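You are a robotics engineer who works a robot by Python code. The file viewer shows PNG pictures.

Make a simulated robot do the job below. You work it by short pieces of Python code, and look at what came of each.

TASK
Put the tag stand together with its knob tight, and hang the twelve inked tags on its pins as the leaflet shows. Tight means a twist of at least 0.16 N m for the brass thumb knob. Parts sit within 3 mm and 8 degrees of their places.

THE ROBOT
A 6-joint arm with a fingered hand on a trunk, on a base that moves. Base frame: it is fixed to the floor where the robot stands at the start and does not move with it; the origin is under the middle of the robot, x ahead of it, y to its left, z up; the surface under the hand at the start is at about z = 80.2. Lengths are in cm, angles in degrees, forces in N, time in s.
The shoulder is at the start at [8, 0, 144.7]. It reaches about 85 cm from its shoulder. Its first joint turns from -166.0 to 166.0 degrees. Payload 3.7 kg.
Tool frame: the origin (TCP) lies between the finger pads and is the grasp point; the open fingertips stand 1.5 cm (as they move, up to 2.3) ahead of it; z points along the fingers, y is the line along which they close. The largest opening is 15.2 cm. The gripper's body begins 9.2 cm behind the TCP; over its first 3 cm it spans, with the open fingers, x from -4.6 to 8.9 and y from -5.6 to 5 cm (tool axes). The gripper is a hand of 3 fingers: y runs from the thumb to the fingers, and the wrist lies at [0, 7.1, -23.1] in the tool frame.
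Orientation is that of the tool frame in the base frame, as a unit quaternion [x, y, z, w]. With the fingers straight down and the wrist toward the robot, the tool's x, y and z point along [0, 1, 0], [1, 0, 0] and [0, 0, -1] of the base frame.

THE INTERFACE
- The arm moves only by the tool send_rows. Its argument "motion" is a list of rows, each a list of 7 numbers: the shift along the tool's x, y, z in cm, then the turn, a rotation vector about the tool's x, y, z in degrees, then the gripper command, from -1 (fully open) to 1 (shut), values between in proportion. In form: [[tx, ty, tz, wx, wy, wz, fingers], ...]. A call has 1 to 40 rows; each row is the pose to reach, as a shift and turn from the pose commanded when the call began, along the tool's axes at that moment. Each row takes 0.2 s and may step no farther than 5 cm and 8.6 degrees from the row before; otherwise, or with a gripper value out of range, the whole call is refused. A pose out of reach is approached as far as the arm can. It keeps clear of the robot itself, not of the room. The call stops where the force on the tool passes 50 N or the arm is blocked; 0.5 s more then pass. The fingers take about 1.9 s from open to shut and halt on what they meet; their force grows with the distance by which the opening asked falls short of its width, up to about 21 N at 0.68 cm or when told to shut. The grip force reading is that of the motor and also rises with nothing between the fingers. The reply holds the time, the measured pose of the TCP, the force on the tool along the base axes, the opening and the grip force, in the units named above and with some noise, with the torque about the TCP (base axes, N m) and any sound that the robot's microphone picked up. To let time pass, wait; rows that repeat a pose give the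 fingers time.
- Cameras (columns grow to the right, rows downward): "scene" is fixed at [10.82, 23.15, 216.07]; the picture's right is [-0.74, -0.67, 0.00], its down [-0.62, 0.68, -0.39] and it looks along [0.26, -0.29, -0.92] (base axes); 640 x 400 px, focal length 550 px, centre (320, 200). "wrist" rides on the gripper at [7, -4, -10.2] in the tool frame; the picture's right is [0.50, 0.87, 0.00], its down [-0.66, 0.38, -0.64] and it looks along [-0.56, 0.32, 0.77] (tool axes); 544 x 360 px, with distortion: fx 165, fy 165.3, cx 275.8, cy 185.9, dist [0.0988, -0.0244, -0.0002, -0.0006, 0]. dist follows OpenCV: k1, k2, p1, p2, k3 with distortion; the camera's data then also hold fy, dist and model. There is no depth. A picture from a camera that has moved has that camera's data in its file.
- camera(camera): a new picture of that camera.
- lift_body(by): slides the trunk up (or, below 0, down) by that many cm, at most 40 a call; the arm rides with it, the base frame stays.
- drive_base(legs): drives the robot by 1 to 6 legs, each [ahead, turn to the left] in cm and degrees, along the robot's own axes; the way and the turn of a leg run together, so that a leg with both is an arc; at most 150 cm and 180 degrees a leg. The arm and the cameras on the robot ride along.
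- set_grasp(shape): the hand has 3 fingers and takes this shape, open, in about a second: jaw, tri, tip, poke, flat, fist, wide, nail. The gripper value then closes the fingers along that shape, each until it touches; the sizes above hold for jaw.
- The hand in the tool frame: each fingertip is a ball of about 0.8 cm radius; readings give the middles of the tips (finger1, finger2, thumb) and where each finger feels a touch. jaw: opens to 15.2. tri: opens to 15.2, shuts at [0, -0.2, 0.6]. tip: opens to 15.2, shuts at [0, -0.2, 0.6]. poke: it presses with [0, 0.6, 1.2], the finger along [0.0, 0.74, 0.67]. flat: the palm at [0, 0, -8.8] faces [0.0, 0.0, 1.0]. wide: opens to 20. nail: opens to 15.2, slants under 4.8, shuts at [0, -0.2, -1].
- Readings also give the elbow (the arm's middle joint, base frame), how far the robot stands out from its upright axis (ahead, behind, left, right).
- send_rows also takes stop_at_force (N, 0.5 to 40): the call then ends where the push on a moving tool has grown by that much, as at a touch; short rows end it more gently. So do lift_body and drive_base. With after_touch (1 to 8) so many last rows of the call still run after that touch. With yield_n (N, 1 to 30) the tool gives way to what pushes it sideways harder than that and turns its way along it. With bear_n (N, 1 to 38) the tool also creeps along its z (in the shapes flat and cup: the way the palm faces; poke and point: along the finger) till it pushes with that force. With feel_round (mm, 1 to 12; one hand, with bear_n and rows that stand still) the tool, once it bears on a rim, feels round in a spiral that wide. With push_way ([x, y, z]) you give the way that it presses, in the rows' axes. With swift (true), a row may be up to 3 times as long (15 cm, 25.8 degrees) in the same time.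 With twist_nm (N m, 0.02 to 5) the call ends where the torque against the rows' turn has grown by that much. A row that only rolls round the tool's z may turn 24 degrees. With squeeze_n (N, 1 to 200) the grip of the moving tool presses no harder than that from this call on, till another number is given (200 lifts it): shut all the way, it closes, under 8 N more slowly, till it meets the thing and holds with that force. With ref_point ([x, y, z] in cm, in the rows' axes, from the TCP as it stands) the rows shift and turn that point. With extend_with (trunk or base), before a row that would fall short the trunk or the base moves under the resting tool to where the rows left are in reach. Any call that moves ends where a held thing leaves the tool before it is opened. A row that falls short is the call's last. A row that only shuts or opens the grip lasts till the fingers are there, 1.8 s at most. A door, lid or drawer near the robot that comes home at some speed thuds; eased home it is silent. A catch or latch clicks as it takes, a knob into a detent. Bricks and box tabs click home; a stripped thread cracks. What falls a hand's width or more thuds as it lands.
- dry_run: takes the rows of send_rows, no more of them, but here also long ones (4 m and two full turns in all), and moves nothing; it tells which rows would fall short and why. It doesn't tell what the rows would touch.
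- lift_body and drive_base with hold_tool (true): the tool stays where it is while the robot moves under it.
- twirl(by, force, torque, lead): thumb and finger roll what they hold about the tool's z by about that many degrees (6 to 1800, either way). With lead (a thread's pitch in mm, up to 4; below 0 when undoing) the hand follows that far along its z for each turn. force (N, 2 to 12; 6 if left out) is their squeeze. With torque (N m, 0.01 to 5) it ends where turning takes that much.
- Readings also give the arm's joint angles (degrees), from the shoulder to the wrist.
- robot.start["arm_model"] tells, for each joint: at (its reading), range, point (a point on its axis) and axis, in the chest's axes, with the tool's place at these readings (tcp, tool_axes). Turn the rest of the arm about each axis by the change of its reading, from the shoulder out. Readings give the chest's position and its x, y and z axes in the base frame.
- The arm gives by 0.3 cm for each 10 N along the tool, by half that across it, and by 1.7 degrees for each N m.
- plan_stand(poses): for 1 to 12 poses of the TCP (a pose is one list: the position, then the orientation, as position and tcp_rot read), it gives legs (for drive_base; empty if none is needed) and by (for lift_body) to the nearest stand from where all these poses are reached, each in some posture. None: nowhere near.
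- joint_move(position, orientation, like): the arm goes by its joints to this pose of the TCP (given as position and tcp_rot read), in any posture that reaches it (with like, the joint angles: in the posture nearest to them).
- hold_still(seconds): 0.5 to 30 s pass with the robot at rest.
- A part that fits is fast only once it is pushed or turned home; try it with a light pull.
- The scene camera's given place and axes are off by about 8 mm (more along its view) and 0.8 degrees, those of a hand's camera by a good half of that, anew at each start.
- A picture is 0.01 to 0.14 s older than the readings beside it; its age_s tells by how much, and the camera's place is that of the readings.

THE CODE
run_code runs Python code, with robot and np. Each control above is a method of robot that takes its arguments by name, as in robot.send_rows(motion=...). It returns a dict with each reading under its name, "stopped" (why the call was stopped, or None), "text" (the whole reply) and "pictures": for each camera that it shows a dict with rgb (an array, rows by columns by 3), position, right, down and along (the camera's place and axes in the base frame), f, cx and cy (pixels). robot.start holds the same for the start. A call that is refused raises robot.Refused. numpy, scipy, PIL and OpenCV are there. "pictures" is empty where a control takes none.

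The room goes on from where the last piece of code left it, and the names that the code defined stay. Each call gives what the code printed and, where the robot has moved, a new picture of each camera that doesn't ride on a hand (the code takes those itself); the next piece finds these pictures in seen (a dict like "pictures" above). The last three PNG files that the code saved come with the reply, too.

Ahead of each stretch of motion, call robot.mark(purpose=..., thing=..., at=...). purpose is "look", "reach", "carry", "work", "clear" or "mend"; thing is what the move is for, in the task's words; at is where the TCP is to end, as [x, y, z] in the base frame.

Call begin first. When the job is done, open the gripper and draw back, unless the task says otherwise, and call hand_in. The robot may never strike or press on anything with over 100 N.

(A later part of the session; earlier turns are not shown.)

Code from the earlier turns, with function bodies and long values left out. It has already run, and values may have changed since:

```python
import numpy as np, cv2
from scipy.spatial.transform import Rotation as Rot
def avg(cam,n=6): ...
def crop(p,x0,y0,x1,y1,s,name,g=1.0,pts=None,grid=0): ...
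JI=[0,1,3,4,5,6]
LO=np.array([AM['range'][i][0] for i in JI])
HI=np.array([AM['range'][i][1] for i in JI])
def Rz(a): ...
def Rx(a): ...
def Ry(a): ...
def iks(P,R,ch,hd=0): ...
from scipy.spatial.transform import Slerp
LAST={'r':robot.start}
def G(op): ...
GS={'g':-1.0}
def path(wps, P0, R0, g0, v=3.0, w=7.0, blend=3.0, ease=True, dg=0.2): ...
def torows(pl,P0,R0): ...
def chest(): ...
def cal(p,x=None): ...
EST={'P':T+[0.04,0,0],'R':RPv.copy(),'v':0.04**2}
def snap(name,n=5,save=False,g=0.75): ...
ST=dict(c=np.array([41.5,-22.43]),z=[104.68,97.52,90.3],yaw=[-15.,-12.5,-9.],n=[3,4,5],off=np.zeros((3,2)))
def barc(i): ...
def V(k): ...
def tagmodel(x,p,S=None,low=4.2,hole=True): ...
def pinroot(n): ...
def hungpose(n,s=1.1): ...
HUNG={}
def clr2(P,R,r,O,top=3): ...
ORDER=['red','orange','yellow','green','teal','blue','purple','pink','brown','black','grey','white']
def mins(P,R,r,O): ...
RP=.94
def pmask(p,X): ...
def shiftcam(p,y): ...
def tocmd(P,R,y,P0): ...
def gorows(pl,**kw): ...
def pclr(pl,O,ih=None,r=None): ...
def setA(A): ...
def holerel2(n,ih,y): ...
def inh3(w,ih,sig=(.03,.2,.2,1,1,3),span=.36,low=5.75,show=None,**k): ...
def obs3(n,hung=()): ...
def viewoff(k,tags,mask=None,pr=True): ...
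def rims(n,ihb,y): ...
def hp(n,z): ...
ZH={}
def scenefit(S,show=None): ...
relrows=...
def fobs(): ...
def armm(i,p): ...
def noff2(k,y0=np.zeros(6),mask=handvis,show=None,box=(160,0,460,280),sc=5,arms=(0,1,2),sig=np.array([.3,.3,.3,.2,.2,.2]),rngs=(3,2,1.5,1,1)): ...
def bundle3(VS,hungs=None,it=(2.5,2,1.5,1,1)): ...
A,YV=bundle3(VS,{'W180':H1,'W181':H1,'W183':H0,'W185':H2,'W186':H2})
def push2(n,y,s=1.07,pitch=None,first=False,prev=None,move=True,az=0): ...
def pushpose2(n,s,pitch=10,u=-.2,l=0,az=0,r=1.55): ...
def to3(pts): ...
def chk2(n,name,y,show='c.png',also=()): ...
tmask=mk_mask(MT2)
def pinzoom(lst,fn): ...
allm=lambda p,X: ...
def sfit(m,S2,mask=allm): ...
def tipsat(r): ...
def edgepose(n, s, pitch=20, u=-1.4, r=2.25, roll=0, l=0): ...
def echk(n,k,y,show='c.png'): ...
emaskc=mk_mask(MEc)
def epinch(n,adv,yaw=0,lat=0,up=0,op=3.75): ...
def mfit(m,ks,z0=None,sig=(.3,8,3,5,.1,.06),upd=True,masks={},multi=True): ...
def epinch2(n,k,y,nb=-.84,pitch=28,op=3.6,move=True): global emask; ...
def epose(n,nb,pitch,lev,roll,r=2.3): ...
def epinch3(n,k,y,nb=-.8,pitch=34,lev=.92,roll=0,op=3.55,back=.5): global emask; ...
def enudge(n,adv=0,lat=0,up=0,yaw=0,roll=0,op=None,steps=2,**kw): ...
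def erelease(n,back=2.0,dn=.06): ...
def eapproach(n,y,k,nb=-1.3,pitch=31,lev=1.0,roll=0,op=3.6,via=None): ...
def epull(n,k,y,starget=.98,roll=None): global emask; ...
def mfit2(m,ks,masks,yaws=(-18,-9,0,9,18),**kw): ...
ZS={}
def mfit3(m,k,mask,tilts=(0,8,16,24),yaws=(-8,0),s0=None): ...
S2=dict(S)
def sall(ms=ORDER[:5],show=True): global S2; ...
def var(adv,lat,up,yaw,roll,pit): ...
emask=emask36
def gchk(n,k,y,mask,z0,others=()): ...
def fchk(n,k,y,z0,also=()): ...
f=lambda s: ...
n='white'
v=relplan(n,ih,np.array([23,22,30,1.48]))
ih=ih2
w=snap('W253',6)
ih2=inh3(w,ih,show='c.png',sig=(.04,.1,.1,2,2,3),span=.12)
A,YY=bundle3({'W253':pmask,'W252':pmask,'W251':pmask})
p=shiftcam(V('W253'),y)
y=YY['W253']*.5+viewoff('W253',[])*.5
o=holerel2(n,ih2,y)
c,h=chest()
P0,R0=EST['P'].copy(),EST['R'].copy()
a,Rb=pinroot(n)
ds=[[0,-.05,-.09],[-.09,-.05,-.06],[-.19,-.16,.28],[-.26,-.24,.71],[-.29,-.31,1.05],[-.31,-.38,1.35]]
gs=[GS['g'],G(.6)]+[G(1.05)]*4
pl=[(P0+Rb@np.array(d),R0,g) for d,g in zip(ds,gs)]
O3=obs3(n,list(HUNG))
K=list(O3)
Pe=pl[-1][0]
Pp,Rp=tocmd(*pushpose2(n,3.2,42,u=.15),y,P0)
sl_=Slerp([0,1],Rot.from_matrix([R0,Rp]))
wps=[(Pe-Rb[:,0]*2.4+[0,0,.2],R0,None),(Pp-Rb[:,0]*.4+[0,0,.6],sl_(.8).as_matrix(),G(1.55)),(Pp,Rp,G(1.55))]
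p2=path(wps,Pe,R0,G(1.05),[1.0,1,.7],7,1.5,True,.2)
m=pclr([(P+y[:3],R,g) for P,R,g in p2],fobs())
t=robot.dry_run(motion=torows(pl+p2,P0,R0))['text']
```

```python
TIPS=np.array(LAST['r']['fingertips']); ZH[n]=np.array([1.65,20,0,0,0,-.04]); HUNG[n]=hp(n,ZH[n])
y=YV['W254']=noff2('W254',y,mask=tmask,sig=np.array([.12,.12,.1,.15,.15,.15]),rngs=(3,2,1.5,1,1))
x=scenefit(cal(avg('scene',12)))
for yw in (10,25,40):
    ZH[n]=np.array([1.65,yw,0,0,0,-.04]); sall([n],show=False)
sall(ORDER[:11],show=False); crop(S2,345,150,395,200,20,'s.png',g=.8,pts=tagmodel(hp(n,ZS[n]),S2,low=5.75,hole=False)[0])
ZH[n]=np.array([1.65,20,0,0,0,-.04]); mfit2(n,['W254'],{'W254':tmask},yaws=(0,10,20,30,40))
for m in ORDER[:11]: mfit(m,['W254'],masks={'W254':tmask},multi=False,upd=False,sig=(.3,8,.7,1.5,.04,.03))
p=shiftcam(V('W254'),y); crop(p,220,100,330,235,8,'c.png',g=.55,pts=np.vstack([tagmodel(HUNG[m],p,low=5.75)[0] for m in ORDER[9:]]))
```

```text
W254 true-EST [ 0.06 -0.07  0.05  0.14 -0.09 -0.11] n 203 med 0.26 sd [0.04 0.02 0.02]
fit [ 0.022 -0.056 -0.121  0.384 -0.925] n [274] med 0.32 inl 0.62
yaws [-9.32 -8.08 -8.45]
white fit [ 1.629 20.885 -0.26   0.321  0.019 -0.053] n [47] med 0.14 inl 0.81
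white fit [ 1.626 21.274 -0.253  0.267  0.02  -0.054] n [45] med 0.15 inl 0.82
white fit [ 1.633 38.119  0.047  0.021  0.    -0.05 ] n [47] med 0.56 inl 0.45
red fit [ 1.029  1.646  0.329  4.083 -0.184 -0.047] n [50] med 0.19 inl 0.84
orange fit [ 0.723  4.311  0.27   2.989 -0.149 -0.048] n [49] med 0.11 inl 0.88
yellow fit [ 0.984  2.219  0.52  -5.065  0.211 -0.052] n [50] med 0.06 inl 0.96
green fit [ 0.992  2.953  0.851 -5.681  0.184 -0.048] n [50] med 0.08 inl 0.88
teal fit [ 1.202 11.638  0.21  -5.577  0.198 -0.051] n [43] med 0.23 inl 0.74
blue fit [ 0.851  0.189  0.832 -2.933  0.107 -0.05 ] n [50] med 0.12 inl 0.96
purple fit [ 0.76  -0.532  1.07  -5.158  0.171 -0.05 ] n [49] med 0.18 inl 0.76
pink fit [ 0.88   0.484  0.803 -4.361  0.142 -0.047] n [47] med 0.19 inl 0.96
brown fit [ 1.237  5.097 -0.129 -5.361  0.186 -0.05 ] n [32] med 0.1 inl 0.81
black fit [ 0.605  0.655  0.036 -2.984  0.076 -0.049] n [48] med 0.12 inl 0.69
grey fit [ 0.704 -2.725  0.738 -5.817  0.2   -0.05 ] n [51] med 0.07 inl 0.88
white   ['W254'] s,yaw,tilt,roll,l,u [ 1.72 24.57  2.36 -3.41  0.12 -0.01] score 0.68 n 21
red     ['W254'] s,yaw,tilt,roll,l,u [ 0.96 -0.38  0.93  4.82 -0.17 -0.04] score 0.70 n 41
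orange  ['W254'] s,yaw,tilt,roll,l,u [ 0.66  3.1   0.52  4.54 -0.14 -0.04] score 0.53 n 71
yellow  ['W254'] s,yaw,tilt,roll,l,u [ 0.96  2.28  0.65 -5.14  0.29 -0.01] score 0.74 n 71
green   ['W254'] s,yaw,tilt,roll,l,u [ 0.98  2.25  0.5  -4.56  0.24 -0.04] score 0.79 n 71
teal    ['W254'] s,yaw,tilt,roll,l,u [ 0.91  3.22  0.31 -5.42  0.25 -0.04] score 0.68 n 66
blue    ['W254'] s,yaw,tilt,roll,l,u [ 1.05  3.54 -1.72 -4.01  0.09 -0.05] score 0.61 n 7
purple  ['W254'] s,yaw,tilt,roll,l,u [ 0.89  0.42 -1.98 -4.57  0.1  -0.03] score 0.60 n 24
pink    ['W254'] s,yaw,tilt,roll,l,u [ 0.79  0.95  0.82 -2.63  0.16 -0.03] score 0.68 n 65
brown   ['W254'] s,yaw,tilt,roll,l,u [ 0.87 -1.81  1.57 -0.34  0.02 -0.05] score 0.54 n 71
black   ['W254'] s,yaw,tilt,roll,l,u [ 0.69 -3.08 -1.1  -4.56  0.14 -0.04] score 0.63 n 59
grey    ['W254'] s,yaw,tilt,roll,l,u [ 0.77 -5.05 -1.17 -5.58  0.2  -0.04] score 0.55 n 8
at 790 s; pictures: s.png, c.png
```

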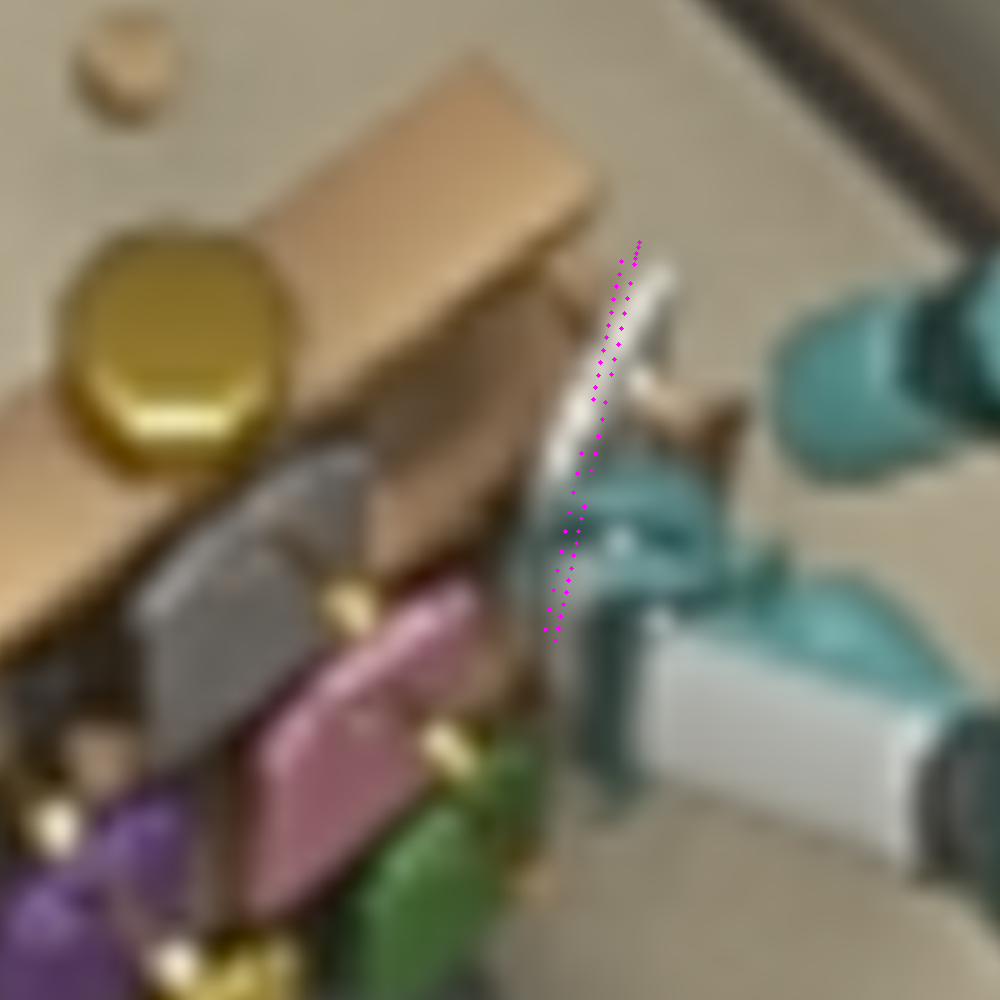

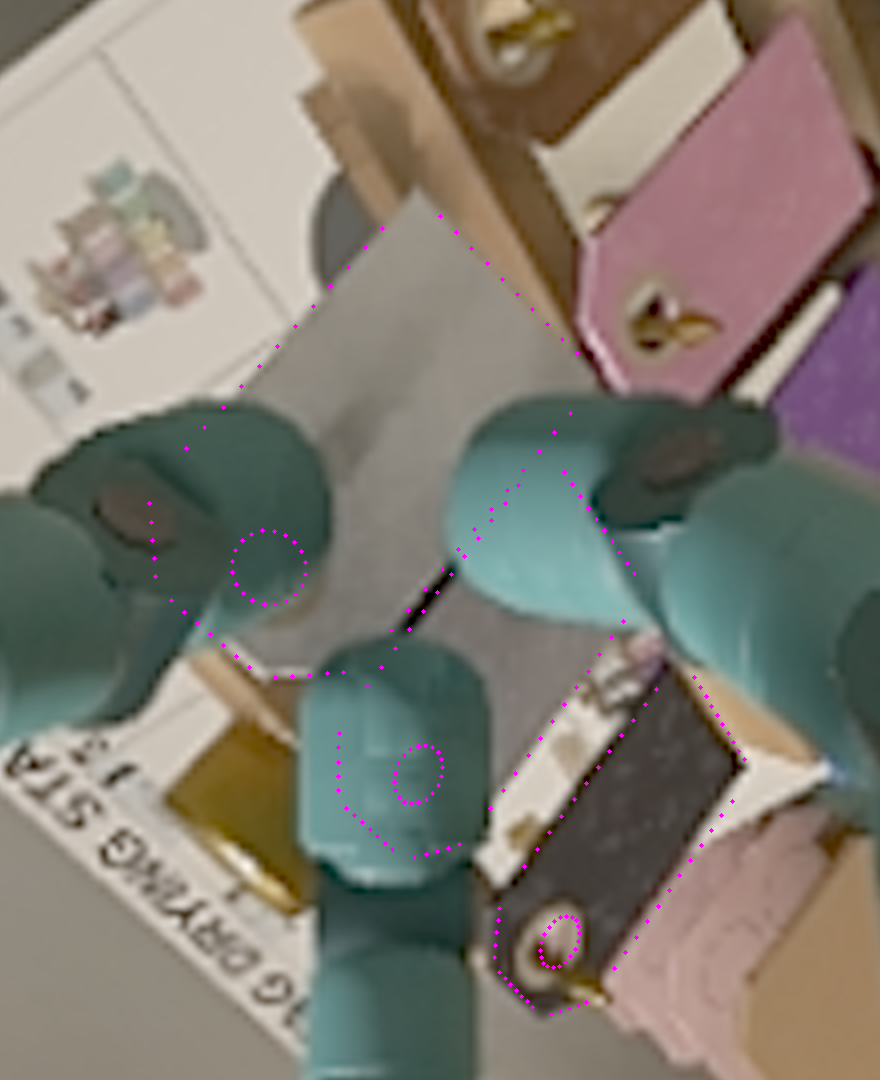

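```python
ZH[n]=np.array([1.67,22,0,-1.5,.05,-.04]); HUNG[n]=hp(n,ZH[n]); Hw=HUNG.pop('white')
A,YY=bundle3({'W250':pmask,'W251':pmask,'W252':pmask,'W253':pmask,'W254':tmask}); Aold=np.array([[*barc(i),ST['yaw'][i]] for i in range(3)]); setA(A); YV.update(YY)
for m in HUNG: HUNG[m]=hp(m,ZH[m])
KS=list(YY); MK={k:(pmask if k!='W254' else tmask) for k in KS}
for m in ORDER[:11]:
    z=mfit(m,KS,masks=MK,multi=True,sig=(.3,8,1,4,.1,.05))
    if m in('black','grey','orange','purple'):
        for k in KS: mfit(m,[k],masks=MK,multi=False,upd=False,sig=(.3,8,.7,1.5,.04,.03))
HUNG['white']=hp('white',ZH['white'])
pinzoom([(m,k) for m in ('black','grey','orange') for k in KS],'c.png')
```

```text
[[ 41.39 -22.46 104.66  -9.57]
 [ 41.45 -22.48  97.45  -7.96]
 [ 41.39 -22.48  90.31  -7.51]] sd yaw [0.32 0.19 0.1 ]
W250 [-0.05  0.14 -0.03  0.03  0.02  0.06] 154 0.22
W251 [ 0.1   0.13 -0.01 -0.03 -0.09  0.01] 178 0.22
W252 [-0.02 -0.03  0.05 -0.05  0.05  0.03] 186 0.22
W253 [-0.05  0.01  0.06  0.01  0.01  0.01] 187 0.2
W254 [ 0.06 -0.08  0.05  0.13 -0.1  -0.1 ] 188 0.23
red     ['W250', 'W251', 'W252', 'W253', 'W254'] s,yaw,tilt,roll,l,u [ 0.96  0.61  0.53  4.61 -0.09 -0.17] score 0.61 n 311
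orange  ['W250', 'W251', 'W252', 'W253', 'W254'] s,yaw,tilt,roll,l,u [ 0.66  2.36  0.45  4.92 -0.11 -0.09] score 0.57 n 314
orange  ['W250'] s,yaw,tilt,roll,l,u [ 0.76  1.13  0.56  4.35 -0.11 -0.04] score 0.78 n 31
orange  ['W251'] s,yaw,tilt,roll,l,u [ 0.69  2.73  0.32  5.3  -0.16 -0.06] score 0.55 n 71
orange  ['W252'] s,yaw,tilt,roll,l,u [ 0.7   2.06  0.16  4.76 -0.14 -0.06] score 0.55 n 71
orange  ['W253'] s,yaw,tilt,roll,l,u [ 0.7   2.09  0.26  5.08 -0.13 -0.06] score 0.62 n 71
orange  ['W254'] s,yaw,tilt,roll,l,u [ 0.65  2.63  0.59  4.82 -0.13 -0.05] score 0.53 n 71
yellow  ['W250', 'W251', 'W252', 'W253', 'W254'] s,yaw,tilt,roll,l,u [ 1.01  2.84  0.49 -5.11  0.26 -0.01] score 0.73 n 342
green   ['W250', 'W251', 'W252', 'W253', 'W254'] s,yaw,tilt,roll,l,u [ 1.02  2.25  0.29 -4.82  0.24 -0.05] score 0.71 n 355
teal    ['W250', 'W251', 'W252', 'W253', 'W254'] s,yaw,tilt,roll,l,u [ 0.92  1.52  0.34 -5.36  0.24 -0.03] score 0.69 n 349
blue    ['W250', 'W251', 'W252', 'W253', 'W254'] s,yaw,tilt,roll,l,u [ 1.13 -0.9  -1.09 -4.52 -0.12 -0.08] score 0.65 n 77
purple  ['W250', 'W251', 'W252', 'W253', 'W254'] s,yaw,tilt,roll,l,u [ 0.92 -5.01  0.69 -6.96  0.17 -0.09] score 0.51 n 78
purple  ['W250'] s,yaw,tilt,roll,l,u [ 0.92 -5.01  0.69 -6.96  0.17 -0.04] score 0.00 n 0
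purple  ['W251'] s,yaw,tilt,roll,l,u [ 1.04 -5.93  0.75 -7.91  0.16 -0.04] score 0.72 n 12
purple  ['W252'] s,yaw,tilt,roll,l,u [ 0.93 -5.38  0.77 -7.09  0.17 -0.04] score 0.80 n 20
purple  ['W253'] s,yaw,tilt,roll,l,u [ 0.92 -5.2   0.84 -6.93  0.18 -0.04] score 0.78 n 22
purple  ['W254'] s,yaw,tilt,roll,l,u [ 0.67 -0.62  0.2  -5.53  0.21 -0.02] score 0.58 n 23
pink    ['W250', 'W251', 'W252', 'W253', 'W254'] s,yaw,tilt,roll,l,u [ 0.86 -0.38  1.02 -1.65  0.1   0.03] score 0.65 n 178
brown   ['W250', 'W251', 'W252', 'W253', 'W254'] s,yaw,tilt,roll,l,u [ 1.04 -1.26  0.57  1.18 -0.06 -0.02] score 0.65 n 349
black   ['W250', 'W251', 'W252', 'W253', 'W254'] s,yaw,tilt,roll,l,u [ 0.53 -2.75  0.46 -6.19  0.39 -0.06] score 0.57 n 189
black   ['W250'] s,yaw,tilt,roll,l,u [ 0.57 -1.59  0.77 -5.85  0.38 -0.05] score 0.57 n 55
black   ['W251'] s,yaw,tilt,roll,l,u [ 0.52 -2.4   0.69 -6.44  0.37 -0.06] score 0.63 n 43
black   ['W252'] s,yaw,tilt,roll,l,u [ 0.47 -7.24  0.41 -5.85  0.38 -0.04] score 0.56 n 17
black   ['W253'] s,yaw,tilt,roll,l,u [ 0.5  -5.77  0.48 -5.95  0.39 -0.04] score 0.59 n 19
black   ['W254'] s,yaw,tilt,roll,l,u [ 0.54 -2.43  0.72 -7.14  0.37 -0.05] score 0.68 n 59
grey    ['W250', 'W251', 'W252', 'W253', 'W254'] s,yaw,tilt,roll,l,u [ 0.57 -3.12 -0.96 -4.75  0.32 -0.08] score 0.54 n 200
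grey    ['W250'] s,yaw,tilt,roll,l,u [ 0.61 -2.26 -0.47 -5.56  0.33 -0.04] score 0.56 n 49
grey    ['W251'] s,yaw,tilt,roll,l,u [ 0.56 -1.93 -1.01 -4.95  0.3  -0.07] score 0.56 n 53
grey    ['W252'] s,yaw,tilt,roll,l,u [ 0.64 -3.71 -1.81 -4.85  0.31 -0.06] score 0.53 n 45
grey    ['W253'] s,yaw,tilt,roll,l,u [ 0.66 -3.4  -1.6  -4.38  0.3  -0.06] score 0.52 n 44
grey    ['W254'] s,yaw,tilt,roll,l,u [ 0.57 -3.39 -0.93 -4.58  0.32 -0.04] score 0.58 n 8
at 790 s; pictures: c.png
```

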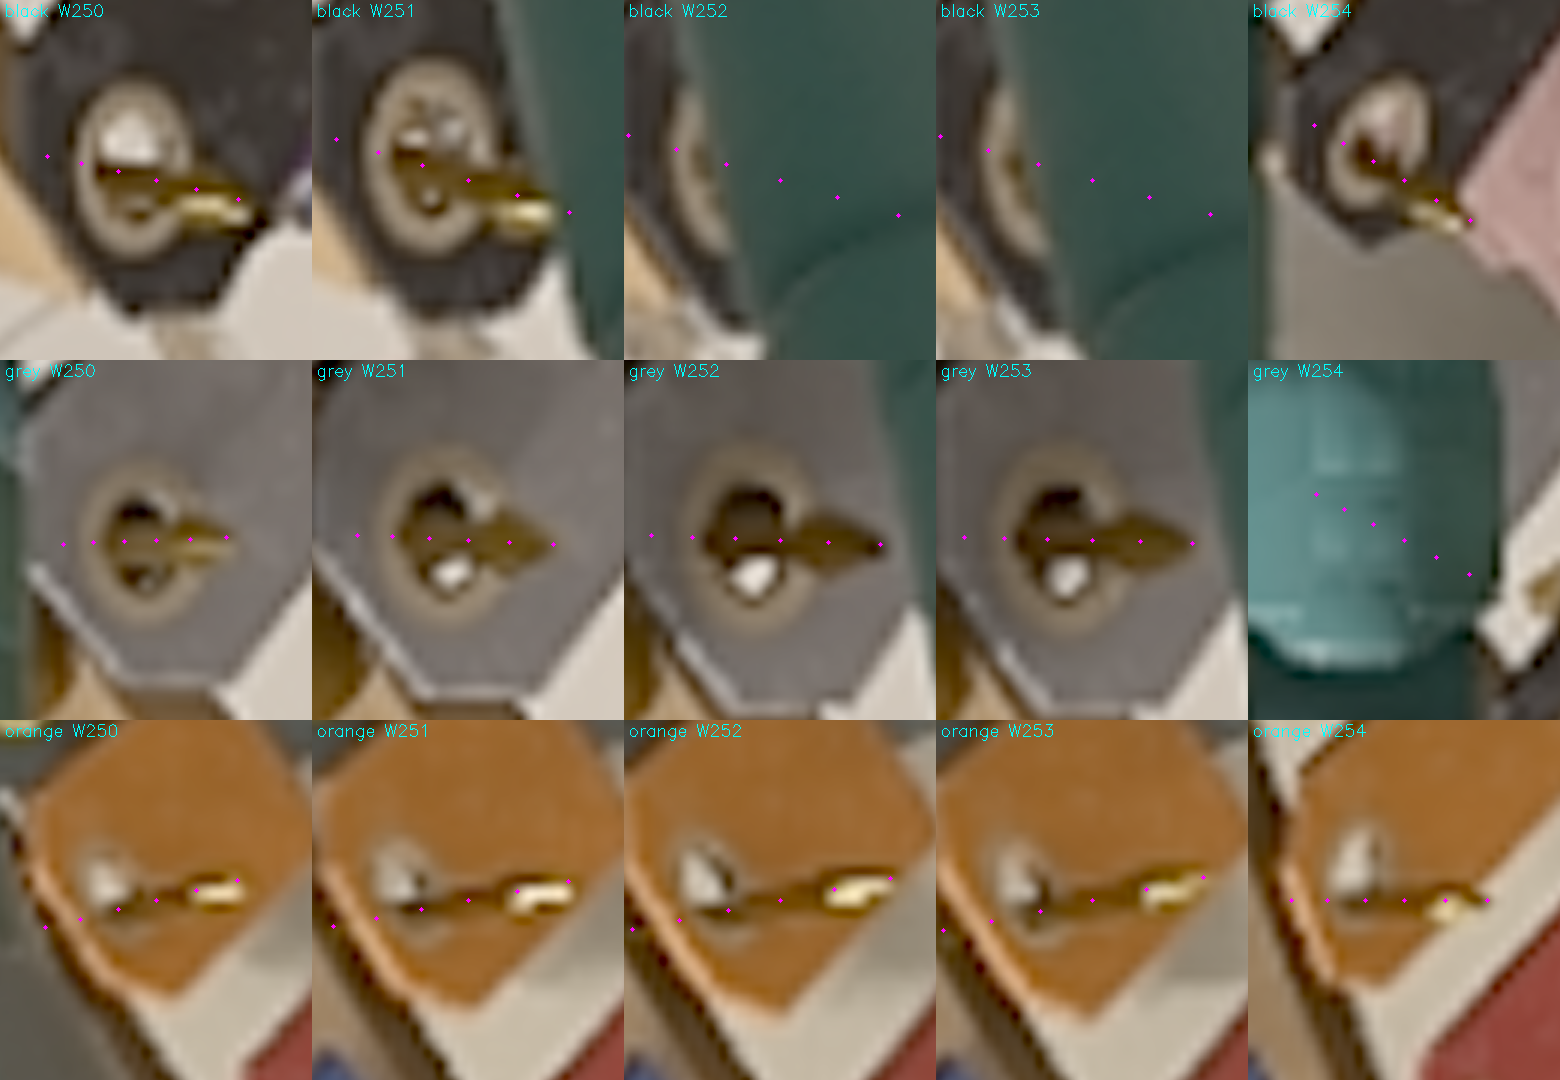

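```python
A[0]=[41.38,-22.40,104.68,-9.4]; setA(A)
ZH['grey']=np.array([.66,-3,0,-5.5,.22,-.04]); ZH['black']=np.array([.63,-2.5,0,-5.5,.22,-.04]); ZH['purple']=np.array([.82,-1,0,-5,.17,-.04]); ZH['blue']=np.array([.9,0,0,-3,.1,-.04])
for m in HUNG: HUNG[m]=hp(m,ZH[m])
c,h=chest()
for n in ('grey','black'):
  O=fobs(); O.pop(n)
  for pitch,roll,lev in ((31,0,1.0),(35,0,1.0),(35,2,1.0),(40,0,.9)):
    P,R=epose(n,-.7,pitch,lev,roll,r=2.55); print(n,pitch,roll,clr2(P,R,2.55,O,5),[np.round(q[JI]).astype(int).tolist() for q in iks(P,R,c,h) if q[5]<0])
```

```text
grey 31 0 [(-0.35, 'white/thumb'), (-0.13, 'black/f2'), (0.06, 'pins/f2'), (0.43, 'stand/f2'), (3.15, 'purple/f1')] [[107, 11, 107, 26, -38, -155]]
grey 35 0 [(-0.33, 'white/thumb'), (-0.15, 'black/f2'), (0.1, 'pins/f2'), (0.43, 'stand/f2'), (3.39, 'purple/f1')] [[106, 12, 108, 21, -43, -153]]
grey 35 2 [(-0.43, 'white/thumb'), (-0.14, 'black/f2'), (0.2, 'pins/f2'), (0.43, 'stand/f2'), (3.36, 'purple/f1')] [[107, 13, 108, 22, -45, -151]]
grey 40 0 [(-0.24, 'white/thumb'), (-0.17, 'black/f2'), (0.24, 'pins/f2'), (0.43, 'stand/f2'), (3.77, 'purple/f1')] [[105, 15, 110, 17, -50, -151]]
black 31 0 [(0.17, 'grey/thumb'), (0.52, 'pins/thumb'), (0.62, 'stand/thumb'), (3.03, 'blue/f1'), (3.09, 'white/thumb')] [[103, 6, 114, 19, -38, -148]]
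black 35 0 [(0.17, 'grey/thumb'), (0.55, 'pins/thumb'), (0.62, 'stand/thumb'), (3.11, 'white/thumb'), (3.27, 'blue/f1')] [[102, 7, 115, 15, -44, -147]]
black 35 2 [(0.17, 'grey/thumb'), (0.43, 'pins/thumb'), (0.62, 'stand/thumb'), (3.0, 'white/thumb'), (3.24, 'blue/f1')] [[102, 8, 115, 16, -46, -146]]
black 40 0 [(0.17, 'grey/thumb'), (0.6, 'pins/thumb'), (0.62, 'stand/thumb'), (3.17, 'white/thumb'), (3.65, 'blue/f1')] [[101, 10, 117, 11, -52, -146]]
at 790 s; pictures: none, as the robot has not moved
```

```python
n='grey'; a,Rb=pinroot(n); P0,R0=EST['P'].copy(),EST['R'].copy(); y1=np.array([.03,-.03,.05,.05,-.05,-.05]); Pe,Re=epose(n,-1.5,38,.92,1,r=2.55); O=fobs(); O.pop(n)
f=lambda ds:(*tocmd(Pe-Rb[:,0]*ds,Re,y1,P0),G(3.6))
pl=path([(P0+(f(2.0)[0]-P0)*.5,R0,G(2.2)),f(2.0),f(1.0),f(0)],P0,R0,GS['g'],[1.5,1.5,.7,.3],7,1.2,True,.2)
ms=[clr2(P+y1[:3],R,.8+(1-g)*3.8,O,2) for P,R,g in pl]; t=robot.dry_run(motion=torows(pl,P0,R0))['text']; print(ms,t)
if all(v_>.2 for m_ in ms for v_,k_ in m_ if not k_.startswith('white')) and 'every row is in reach' in t:
    robot.mark(purpose='mend',thing='grey tag',at=[float(t) for t in pl[-1][0]]); gorows(pl); snap('W255',6); y=gchk(n,'W255',y1,emask,ZH[n]); mfit2('white',['W255'],{'W255':emask},yaws=(-10,0,10,20)); sall(['black','grey','white'])
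```

```text
[[(0.87, 'white/f2'), (0.96, 'pins/thumb')], [(0.73, 'pins/thumb'), (1.28, 'white/thumb')], [(0.83, 'pins/f2'), (1.0, 'white/thumb')], [(1.12, 'white/thumb'), (1.66, 'pins/f2')], [(0.88, 'white/thumb'), (1.04, 'pins/f2')], [(0.41, 'white/thumb'), (0.68, 'pins/f2')], [(0.17, 'white/thumb'), (0.52, 'pins/f2')], [(-0.0, 'white/thumb'), (0.42, 'pins/f2')], [(-0.15, 'white/thumb'), (0.35, 'pins/f2')], [(-0.19, 'white/thumb'), (0.33, 'pins/f2')]] every row is in reach
fingertips at the last pose, as now bent (base frame): [[36.5, -21.1, 101.5], [38.1, -20.1, 103.5], [37.5, -22.8, 103.5]]
stopped None | P [ 36.91 -21.3  103.26] inn [-0.12  0.   -0.06] [ 0.48  0.1  -0.13] F [0.3, 0.2, 0.3] M [0.01, 0.03, 0.0] op 3.56 gf 0.0 q [107, 13, 110, 20, -49, -152] chest [-3.62, 14.13, 135.75]
   fingertips: [[2.14, 1.33, 0.67], [-2.29, 1.3, 0.6], [0.1, -2.59, 0.58]]
W255 true-EST [-0.03 -0.01  0.02  0.07 -0.06 -0.12] n 208 med 0.33 sd [0.03 0.01 0.01]
grey    ['W255'] s,yaw,tilt,roll,l,u [ 0.76 -3.93  0.61 -6.31  0.14 -0.01] score 0.66 n 62
balls s,l,u [[2.11, 2.53, -0.19], [2.44, -2.02, -0.37]] on tag [[-1.5, 2.31, -0.7], [-1.52, -2.2, -1.37]]
white   ['W255'] s,yaw,tilt,roll,l,u [ 1.45 16.71  2.26 -4.43  0.02 -0.1 ] score 0.58 n 65
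black fit [ 0.604 -0.189  0.287 -6.016  0.163 -0.046] n [46] med 0.37 inl 0.54
grey fit [ 0.696 -2.461  0.741 -6.526  0.208 -0.048] n [51] med 0.12 inl 0.69
white fit [ 1.793 29.608  0.237 -4.404  0.149 -0.049] n [45] med 0.4 inl 0.58
at 792 s; pictures: scene, c.png, s.png
```

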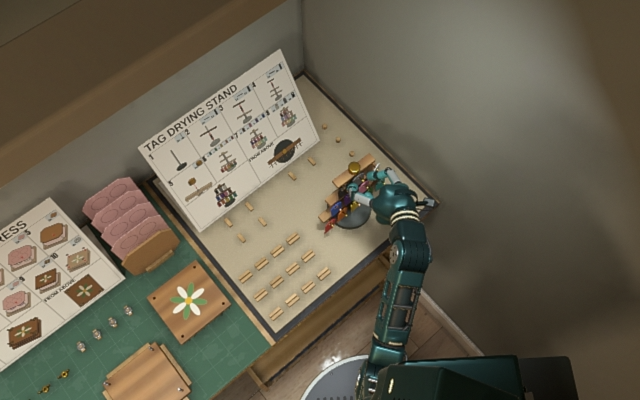

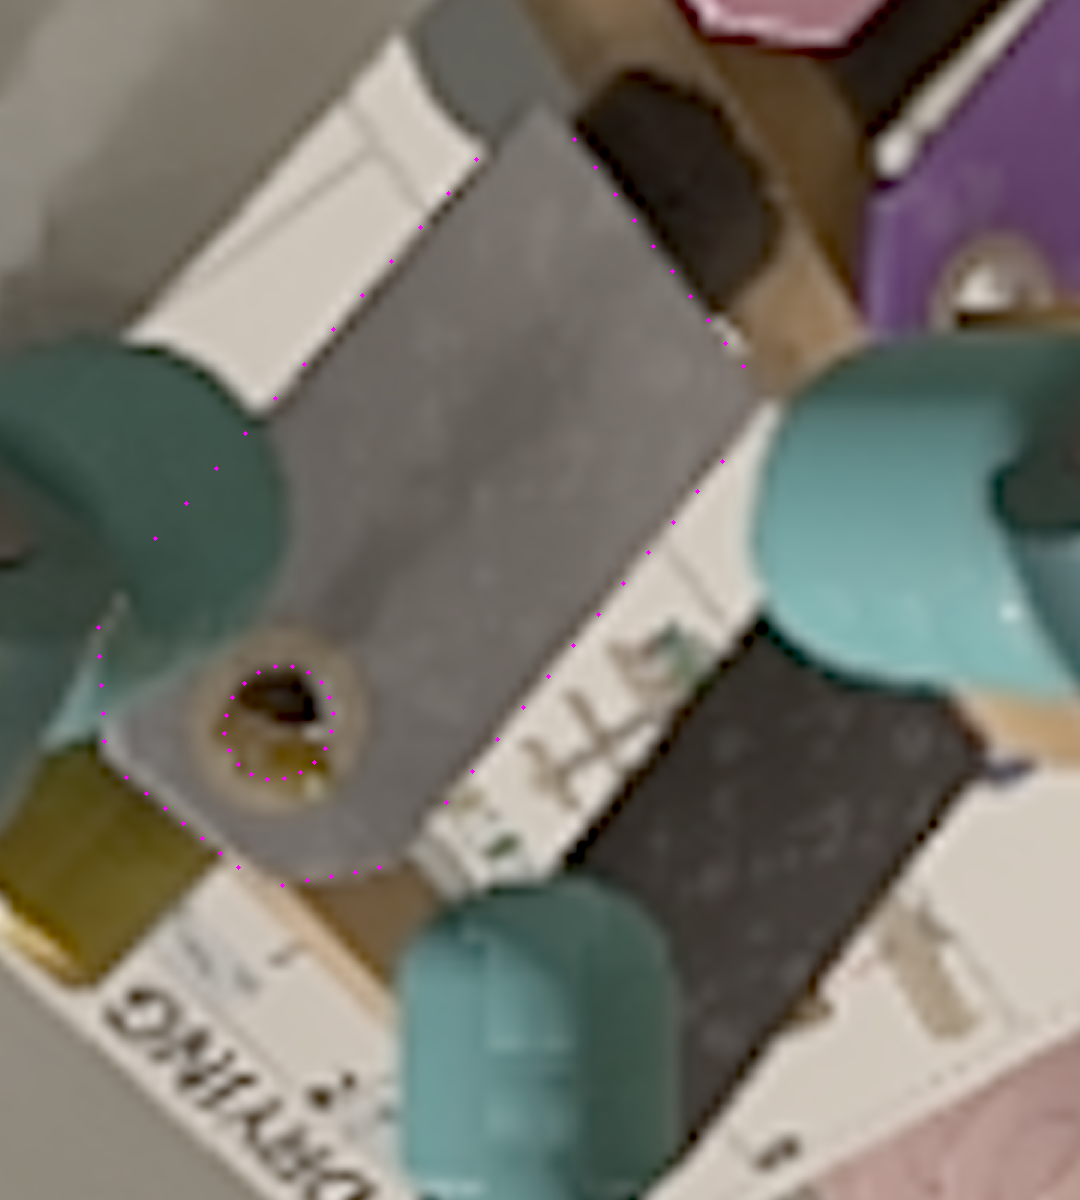

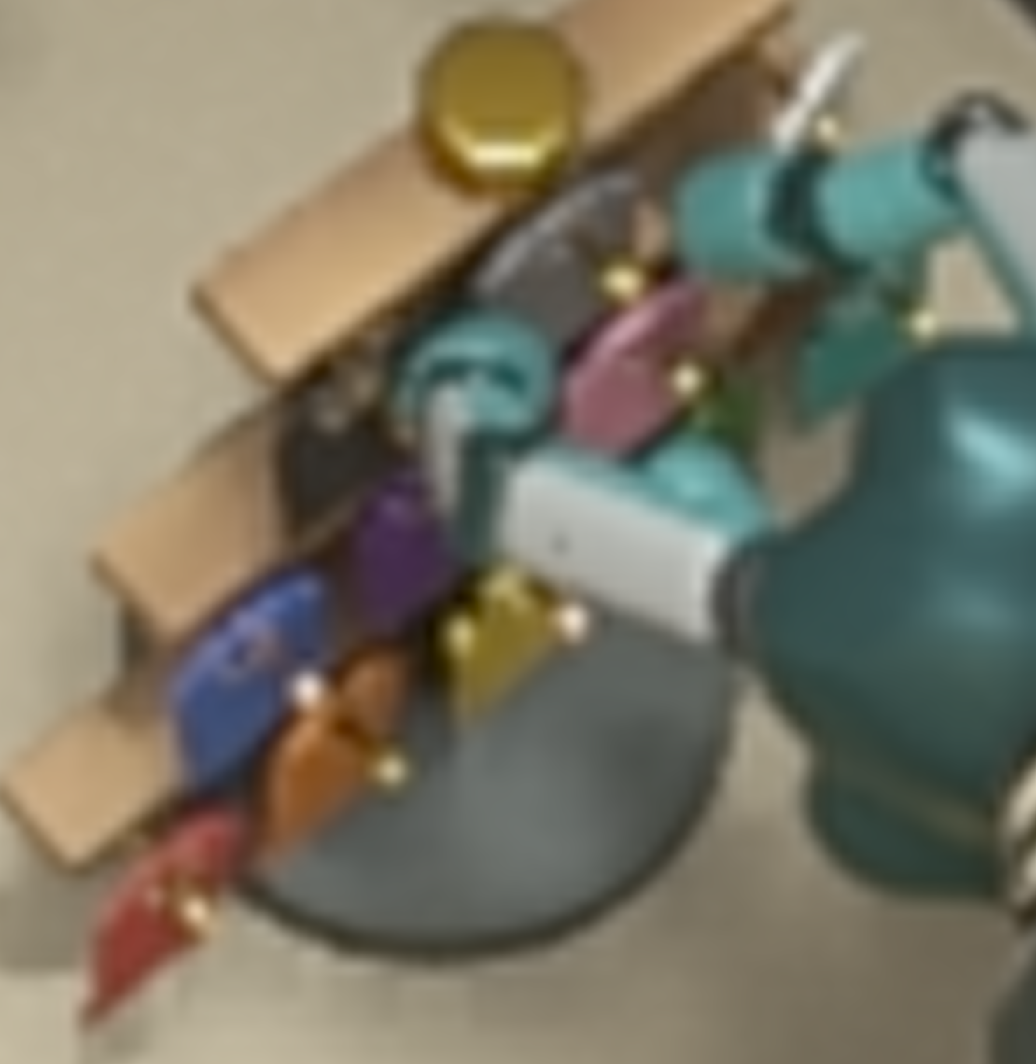

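```python
P0,R0=EST['P'].copy(),EST['R'].copy(); T_=np.array(LAST['r']['fingertips']); m=(T_[1]+T_[2])/2
P,R=var(.88,-.04,0,0,0,0); cl=clr2(P+y[:3],R,2.6,O,5); print(cl)
if all(v_>.1 for v_,k_ in cl if k_.split('/')[0] in('pins','stand')):
    robot.mark(purpose='mend',thing='grey tag',at=[float(t) for t in P]); enudge(n,adv=.88,lat=-.04,steps=4); snap('W256',6); y=gchk(n,'W256',y,emask,ZH[n]); mfit2('white',['W256'],{'W256':emask},yaws=(-15,-5,5,15))
```

```text
[(-0.38, 'white/thumb'), (-0.16, 'black/f2'), (0.21, 'pins/f2'), (0.45, 'stand/f2'), (3.59, 'purple/f1')]
stopped None | P [ 37.77 -21.47 103.26] inn [-0.02  0.02 -0.01] [ 0.14  0.05 -0.09] F [0.7, -0.2, 0.0] M [0.04, 0.02, -0.01] op 3.56 gf 0.0 q [106, 14, 109, 18, -48, -150] chest [-3.61, 14.14, 135.75]
   fingertips: [[2.14, 1.33, 0.67], [-2.29, 1.3, 0.6], [0.1, -2.59, 0.58]]
W256 true-EST [ 0.11  0.09 -0.03 -0.19 -0.11 -0.03] n 212 med 0.36 sd [0.03 0.01 0.01]
grey    ['W256'] s,yaw,tilt,roll,l,u [ 0.73 -1.68  0.72 -5.83  0.14 -0.03] score 0.72 n 59
balls s,l,u [[1.12, 2.61, -0.25], [1.45, -1.94, -0.43]] on tag [[-0.46, 2.48, -0.72], [-0.66, -2.03, -1.37]]
white   ['W256'] s,yaw,tilt,roll,l,u [ 1.47 16.26  1.76 -1.49 -0.01 -0.09] score 0.56 n 65
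at 793 s; pictures: scene, c.png
```

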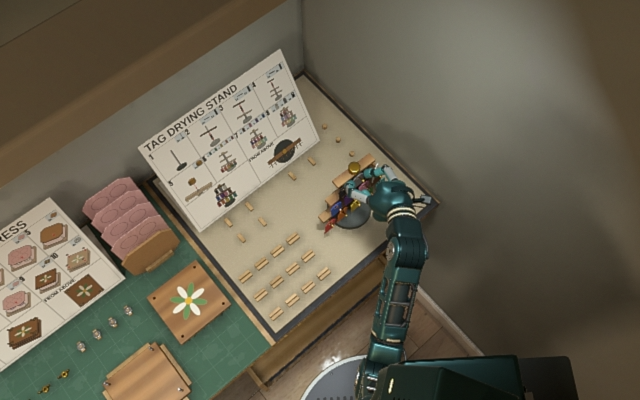

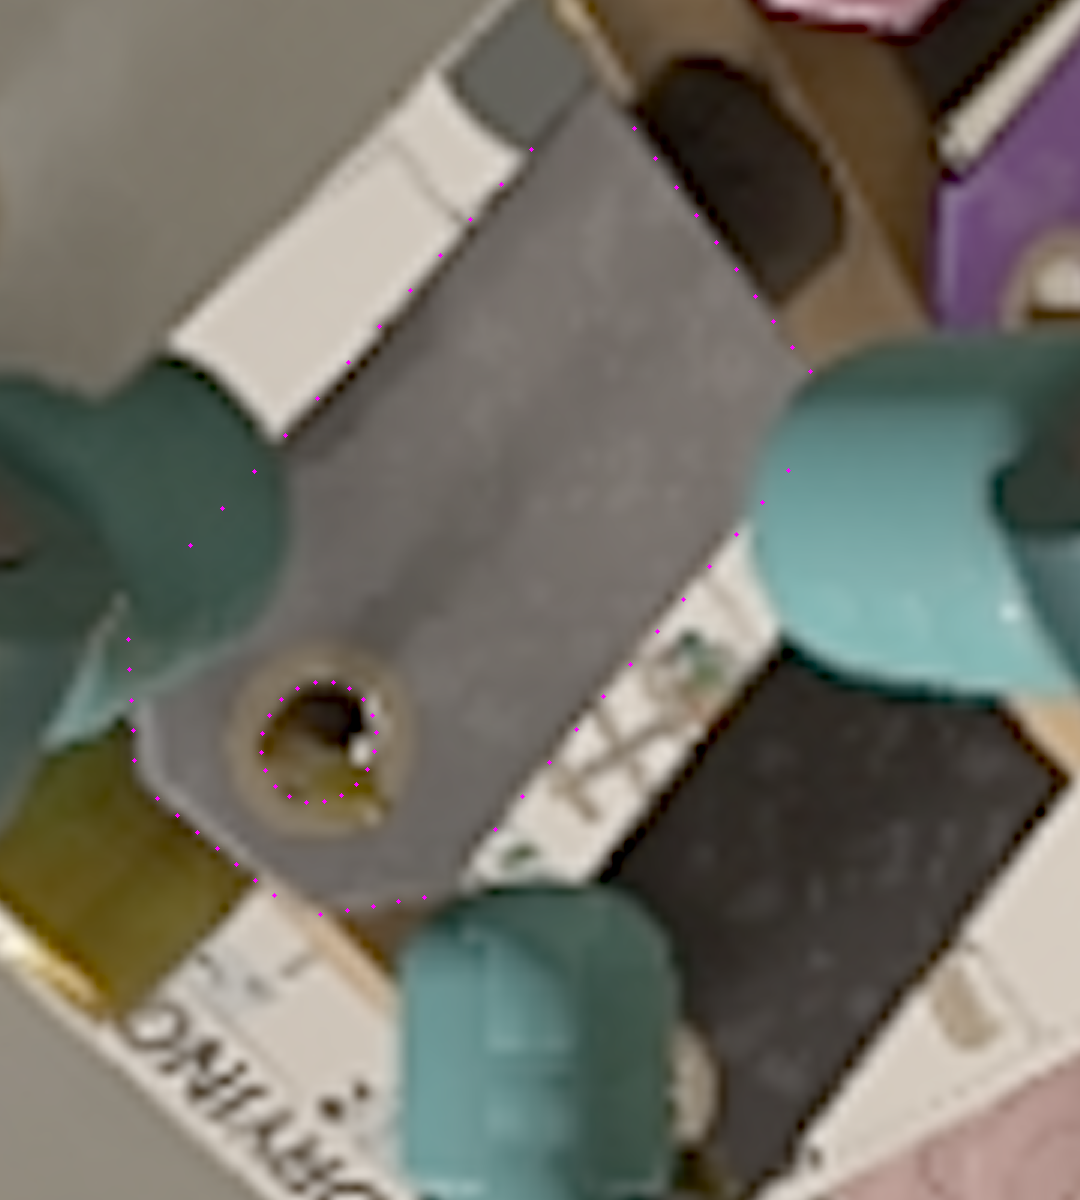

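```python
P0,R0=EST['P'].copy(),EST['R'].copy(); f=lambda a_,l:P0+Rb@[a_,l,0]
robot.mark(purpose='reach',thing='grey tag',at=[float(t) for t in f(0,-.18)])
r=gorows([(f(-.02,-.15),R0,GS['g']),(f(-.02,-.18),R0,G(2.35)),(f(-.02,-.18),R0,G(2.35)),(f(-.02,-.18),R0,G(2.35)),(f(-.02,-.18),R0,G(2.35))],squeeze_n=3)
snap('W257',6); y=YV['W257']=noff2('W257',y,mask=emaskc,sig=np.array([.12,.12,.1,.15,.15,.15]),rngs=(2,1.5,1,1)); mfit3(n,'W257',emaskc,tilts=(0,8,16,24),yaws=(-3,),s0=.7)
```

```text
stopped None | P [ 37.7  -21.63 103.24] inn [-0.04  0.06 -0.06] [ 0.1   0.02 -0.01] F [0.8, -0.6, 0.0] M [0.0, -0.05, 0.02] op 2.56 gf 3.0 q [106, 14, 109, 19, -48, -151] chest [-3.63, 14.14, 135.75]
   mean force: [-0.09, -0.44, 0.58] | fingertips: [[1.38, 0.81, 0.48], [-1.81, 1.1, 0.63], [-0.01, -2.1, 0.54]] | touch: [-, [-1.93, 0.69, 1.45], [-0.41, -2.24, 1.54]]
W257 true-EST [ 0.06  0.1  -0.02 -0.1  -0.13 -0.1 ] n 210 med 0.46 sd [0.03 0.01 0.01]
grey    ['W257'] s,yaw,tilt,roll,l,u [ 0.58 -2.11 12.41 -7.41  0.12 -0.02] score 0.63 n 55
 balls on tag [[-0.72, 1.99, -1.18], [-0.83, -1.65, -1.67]]
at 795 s; pictures: scene, c.png
```

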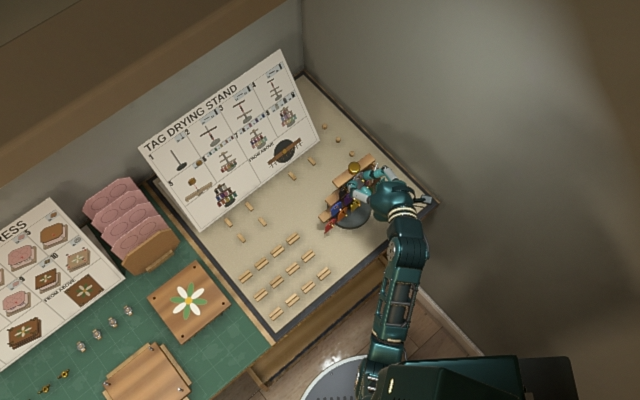

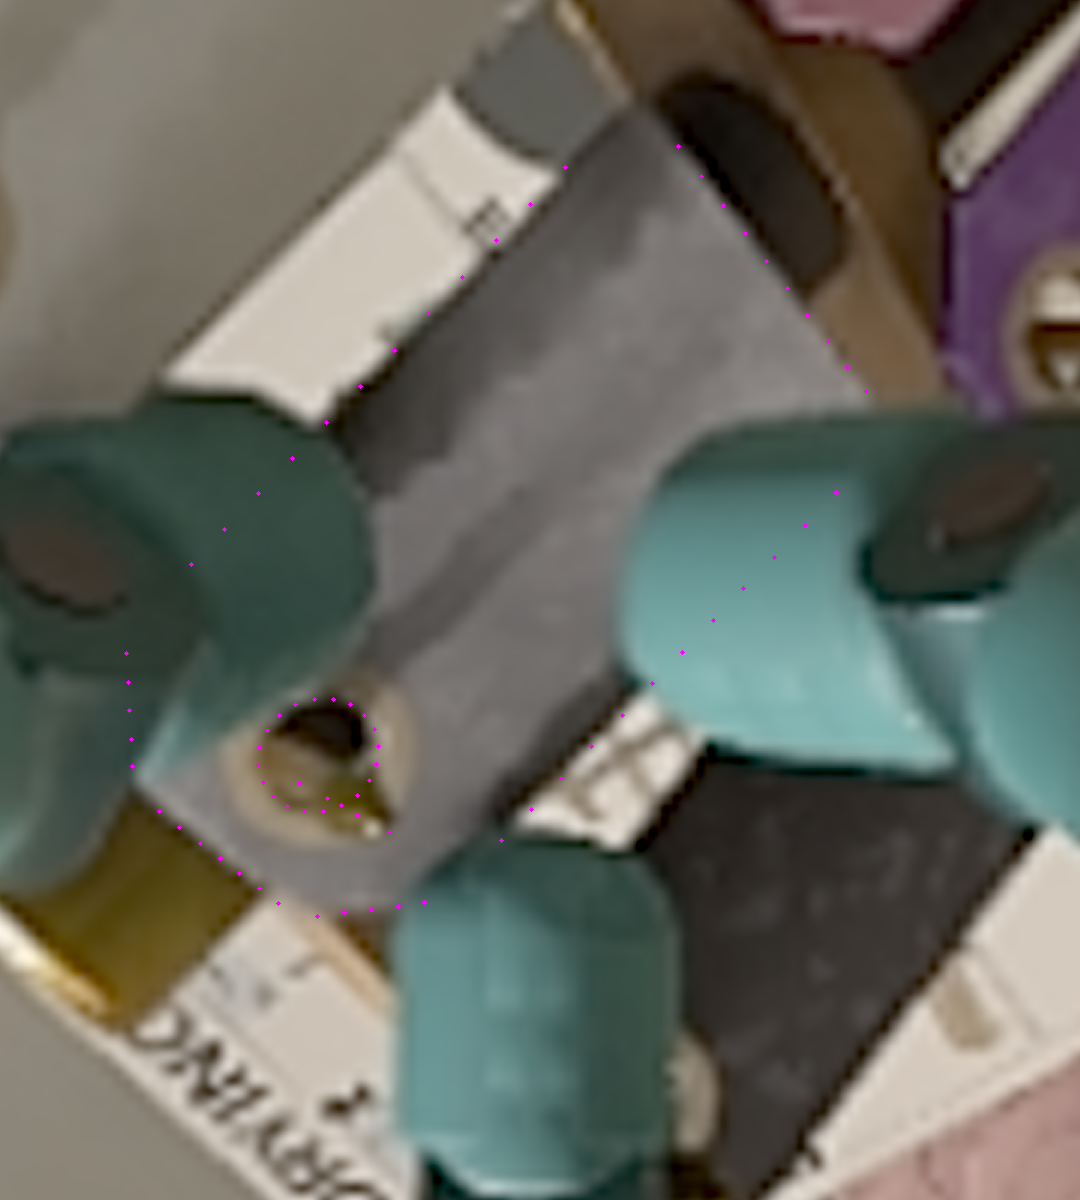

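```python
z=ZH[n].copy(); a,Rb=pinroot(n); P0=EST['P'].copy(); R0=EST['R'].copy(); g=GS['g']; top_=a+Rb@[-z[0],z[4],.16+z[5]]-y[:3]; pl=[]; D=1.28-z[0]
for t,up in [(.05,.07),(.25,.11),(.5,.11),(.75,.11),(.95,.09),(1,.02)]:
    Q=Rb@Rz(-z[1]*t*.8)@Ry(-z[2]*t*.7)@Rx(2*t)@Rb.T; pl.append((top_+Q@(P0-top_)+Rb@[-D*t,.03*t,up],Q@R0,g))
Pe,Re=pl[-1][:2]
pl+=[(Pe+Rb@[0,0,-.06],Re,g),(Pe+Rb@[-.03,0,-.04],Re,G(3.35)),(Pe+Rb@[-.08,0,-.02],Re,G(3.35)),(Pe+Rb@[-.28,0,.05],Re,G(3.35)),(Pe+Rb@[-.7,0,.15],Re,G(3.35)),(Pe+Rb@[-1.4,.03,.25],Re,G(3.35)),(Pe+Rb@[-2.0,.1,.3],Re,G(3.35))]
print([clr2(P+y[:3],R,2.1 if g_==g else 2.47,O,2) for P,R,g_ in pl]); t=robot.dry_run(motion=torows(pl,P0,R0))['text']; print(t)
if 'every row is in reach' in t:
    robot.mark(purpose='work',thing='grey tag',at=[float(t) for t in Pe]); gorows(pl); snap('W258',6); y=gchk(n,'W258',y,emask,np.r_[1.25,0,0,-5.5,.2,-.04]); mfit2('white',['W258'],{'W258':emask},yaws=(-15,-5,5,15)); mfit2('black',['W258'],{'W258':emask},yaws=(-5,0,5,10)); sall(['black','grey','white'])
```

```text
[[(-0.21, 'white/thumb'), (0.2, 'black/f2')], [(-0.22, 'white/thumb'), (0.34, 'black/f2')], [(-0.24, 'white/thumb'), (0.5, 'black/f2')], [(-0.23, 'white/thumb'), (0.55, 'pins/f2')], [(-0.22, 'white/thumb'), (0.58, 'pins/f2')], [(-0.22, 'white/thumb'), (0.56, 'pins/f2')], [(-0.23, 'white/thumb'), (0.52, 'pins/f2')], [(-0.46, 'white/thumb'), (0.37, 'pins/thumb')], [(-0.42, 'white/thumb'), (0.4, 'pins/f2')], [(-0.27, 'white/thumb'), (0.5, 'pins/f2')], [(0.06, 'white/thumb'), (0.73, 'pins/f2')], [(0.66, 'white/thumb'), (1.15, 'pins/f2')], [(1.21, 'white/thumb'), (1.53, 'pins/f2')]]
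every row is in reach
fingertips at the last pose, as now bent (base frame): [[34.9, -20.9, 101.6], [36.6, -19.5, 104.0], [35.9, -23.1, 103.8]]
stopped None | P [ 35.21 -21.05 103.27] inn [-0.08  0.15  0.01] [-0.34  0.21 -0.14] F [0.0, -0.6, 1.0] M [0.0, -0.01, -0.02] op 3.44 gf 0.2 q [113, 10, 109, 36, -43, -160] chest [-3.63, 14.14, 135.75]
   fingertips: [[2.15, 1.19, 0.61], [-2.25, 1.29, 0.57], [0.02, -2.51, 0.64]]
W258 true-EST [ 0.12  0.08  0.08 -0.01  0.02  0.01] n 201 med 0.28 sd [0.03 0.02 0.01]
grey    ['W258'] s,yaw,tilt,roll,l,u [ 1.21  0.56  0.43 -6.78  0.09 -0.05] score 0.66 n 47
balls s,l,u [[3.93, 2.59, 0.14], [3.97, -1.82, -0.22]] on tag [[-2.69, 2.51, -0.28], [-2.78, -1.83, -1.16]]
white   ['W258'] s,yaw,tilt,roll,l,u [ 1.31 31.25  1.17  1.61 -0.16 -0.09] score 0.60 n 71
black   ['W258'] s,yaw,tilt,roll,l,u [ 0.83  6.45 -1.49 -4.22 -0.08 -0.08] score 0.81 n 25
black fit [ 0.629 13.063  0.307 -4.742  0.12  -0.046] n [48] med 0.19 inl 0.67
grey fit [ 1.157  3.832  0.867 -7.583  0.193 -0.043] n [51] med 0.19 inl 0.73
white fit [ 1.409 29.639 -0.442  1.583 -0.062 -0.049] n [45] med 0.1 inl 0.84
at 798 s; pictures: scene, c.png, s.png
```

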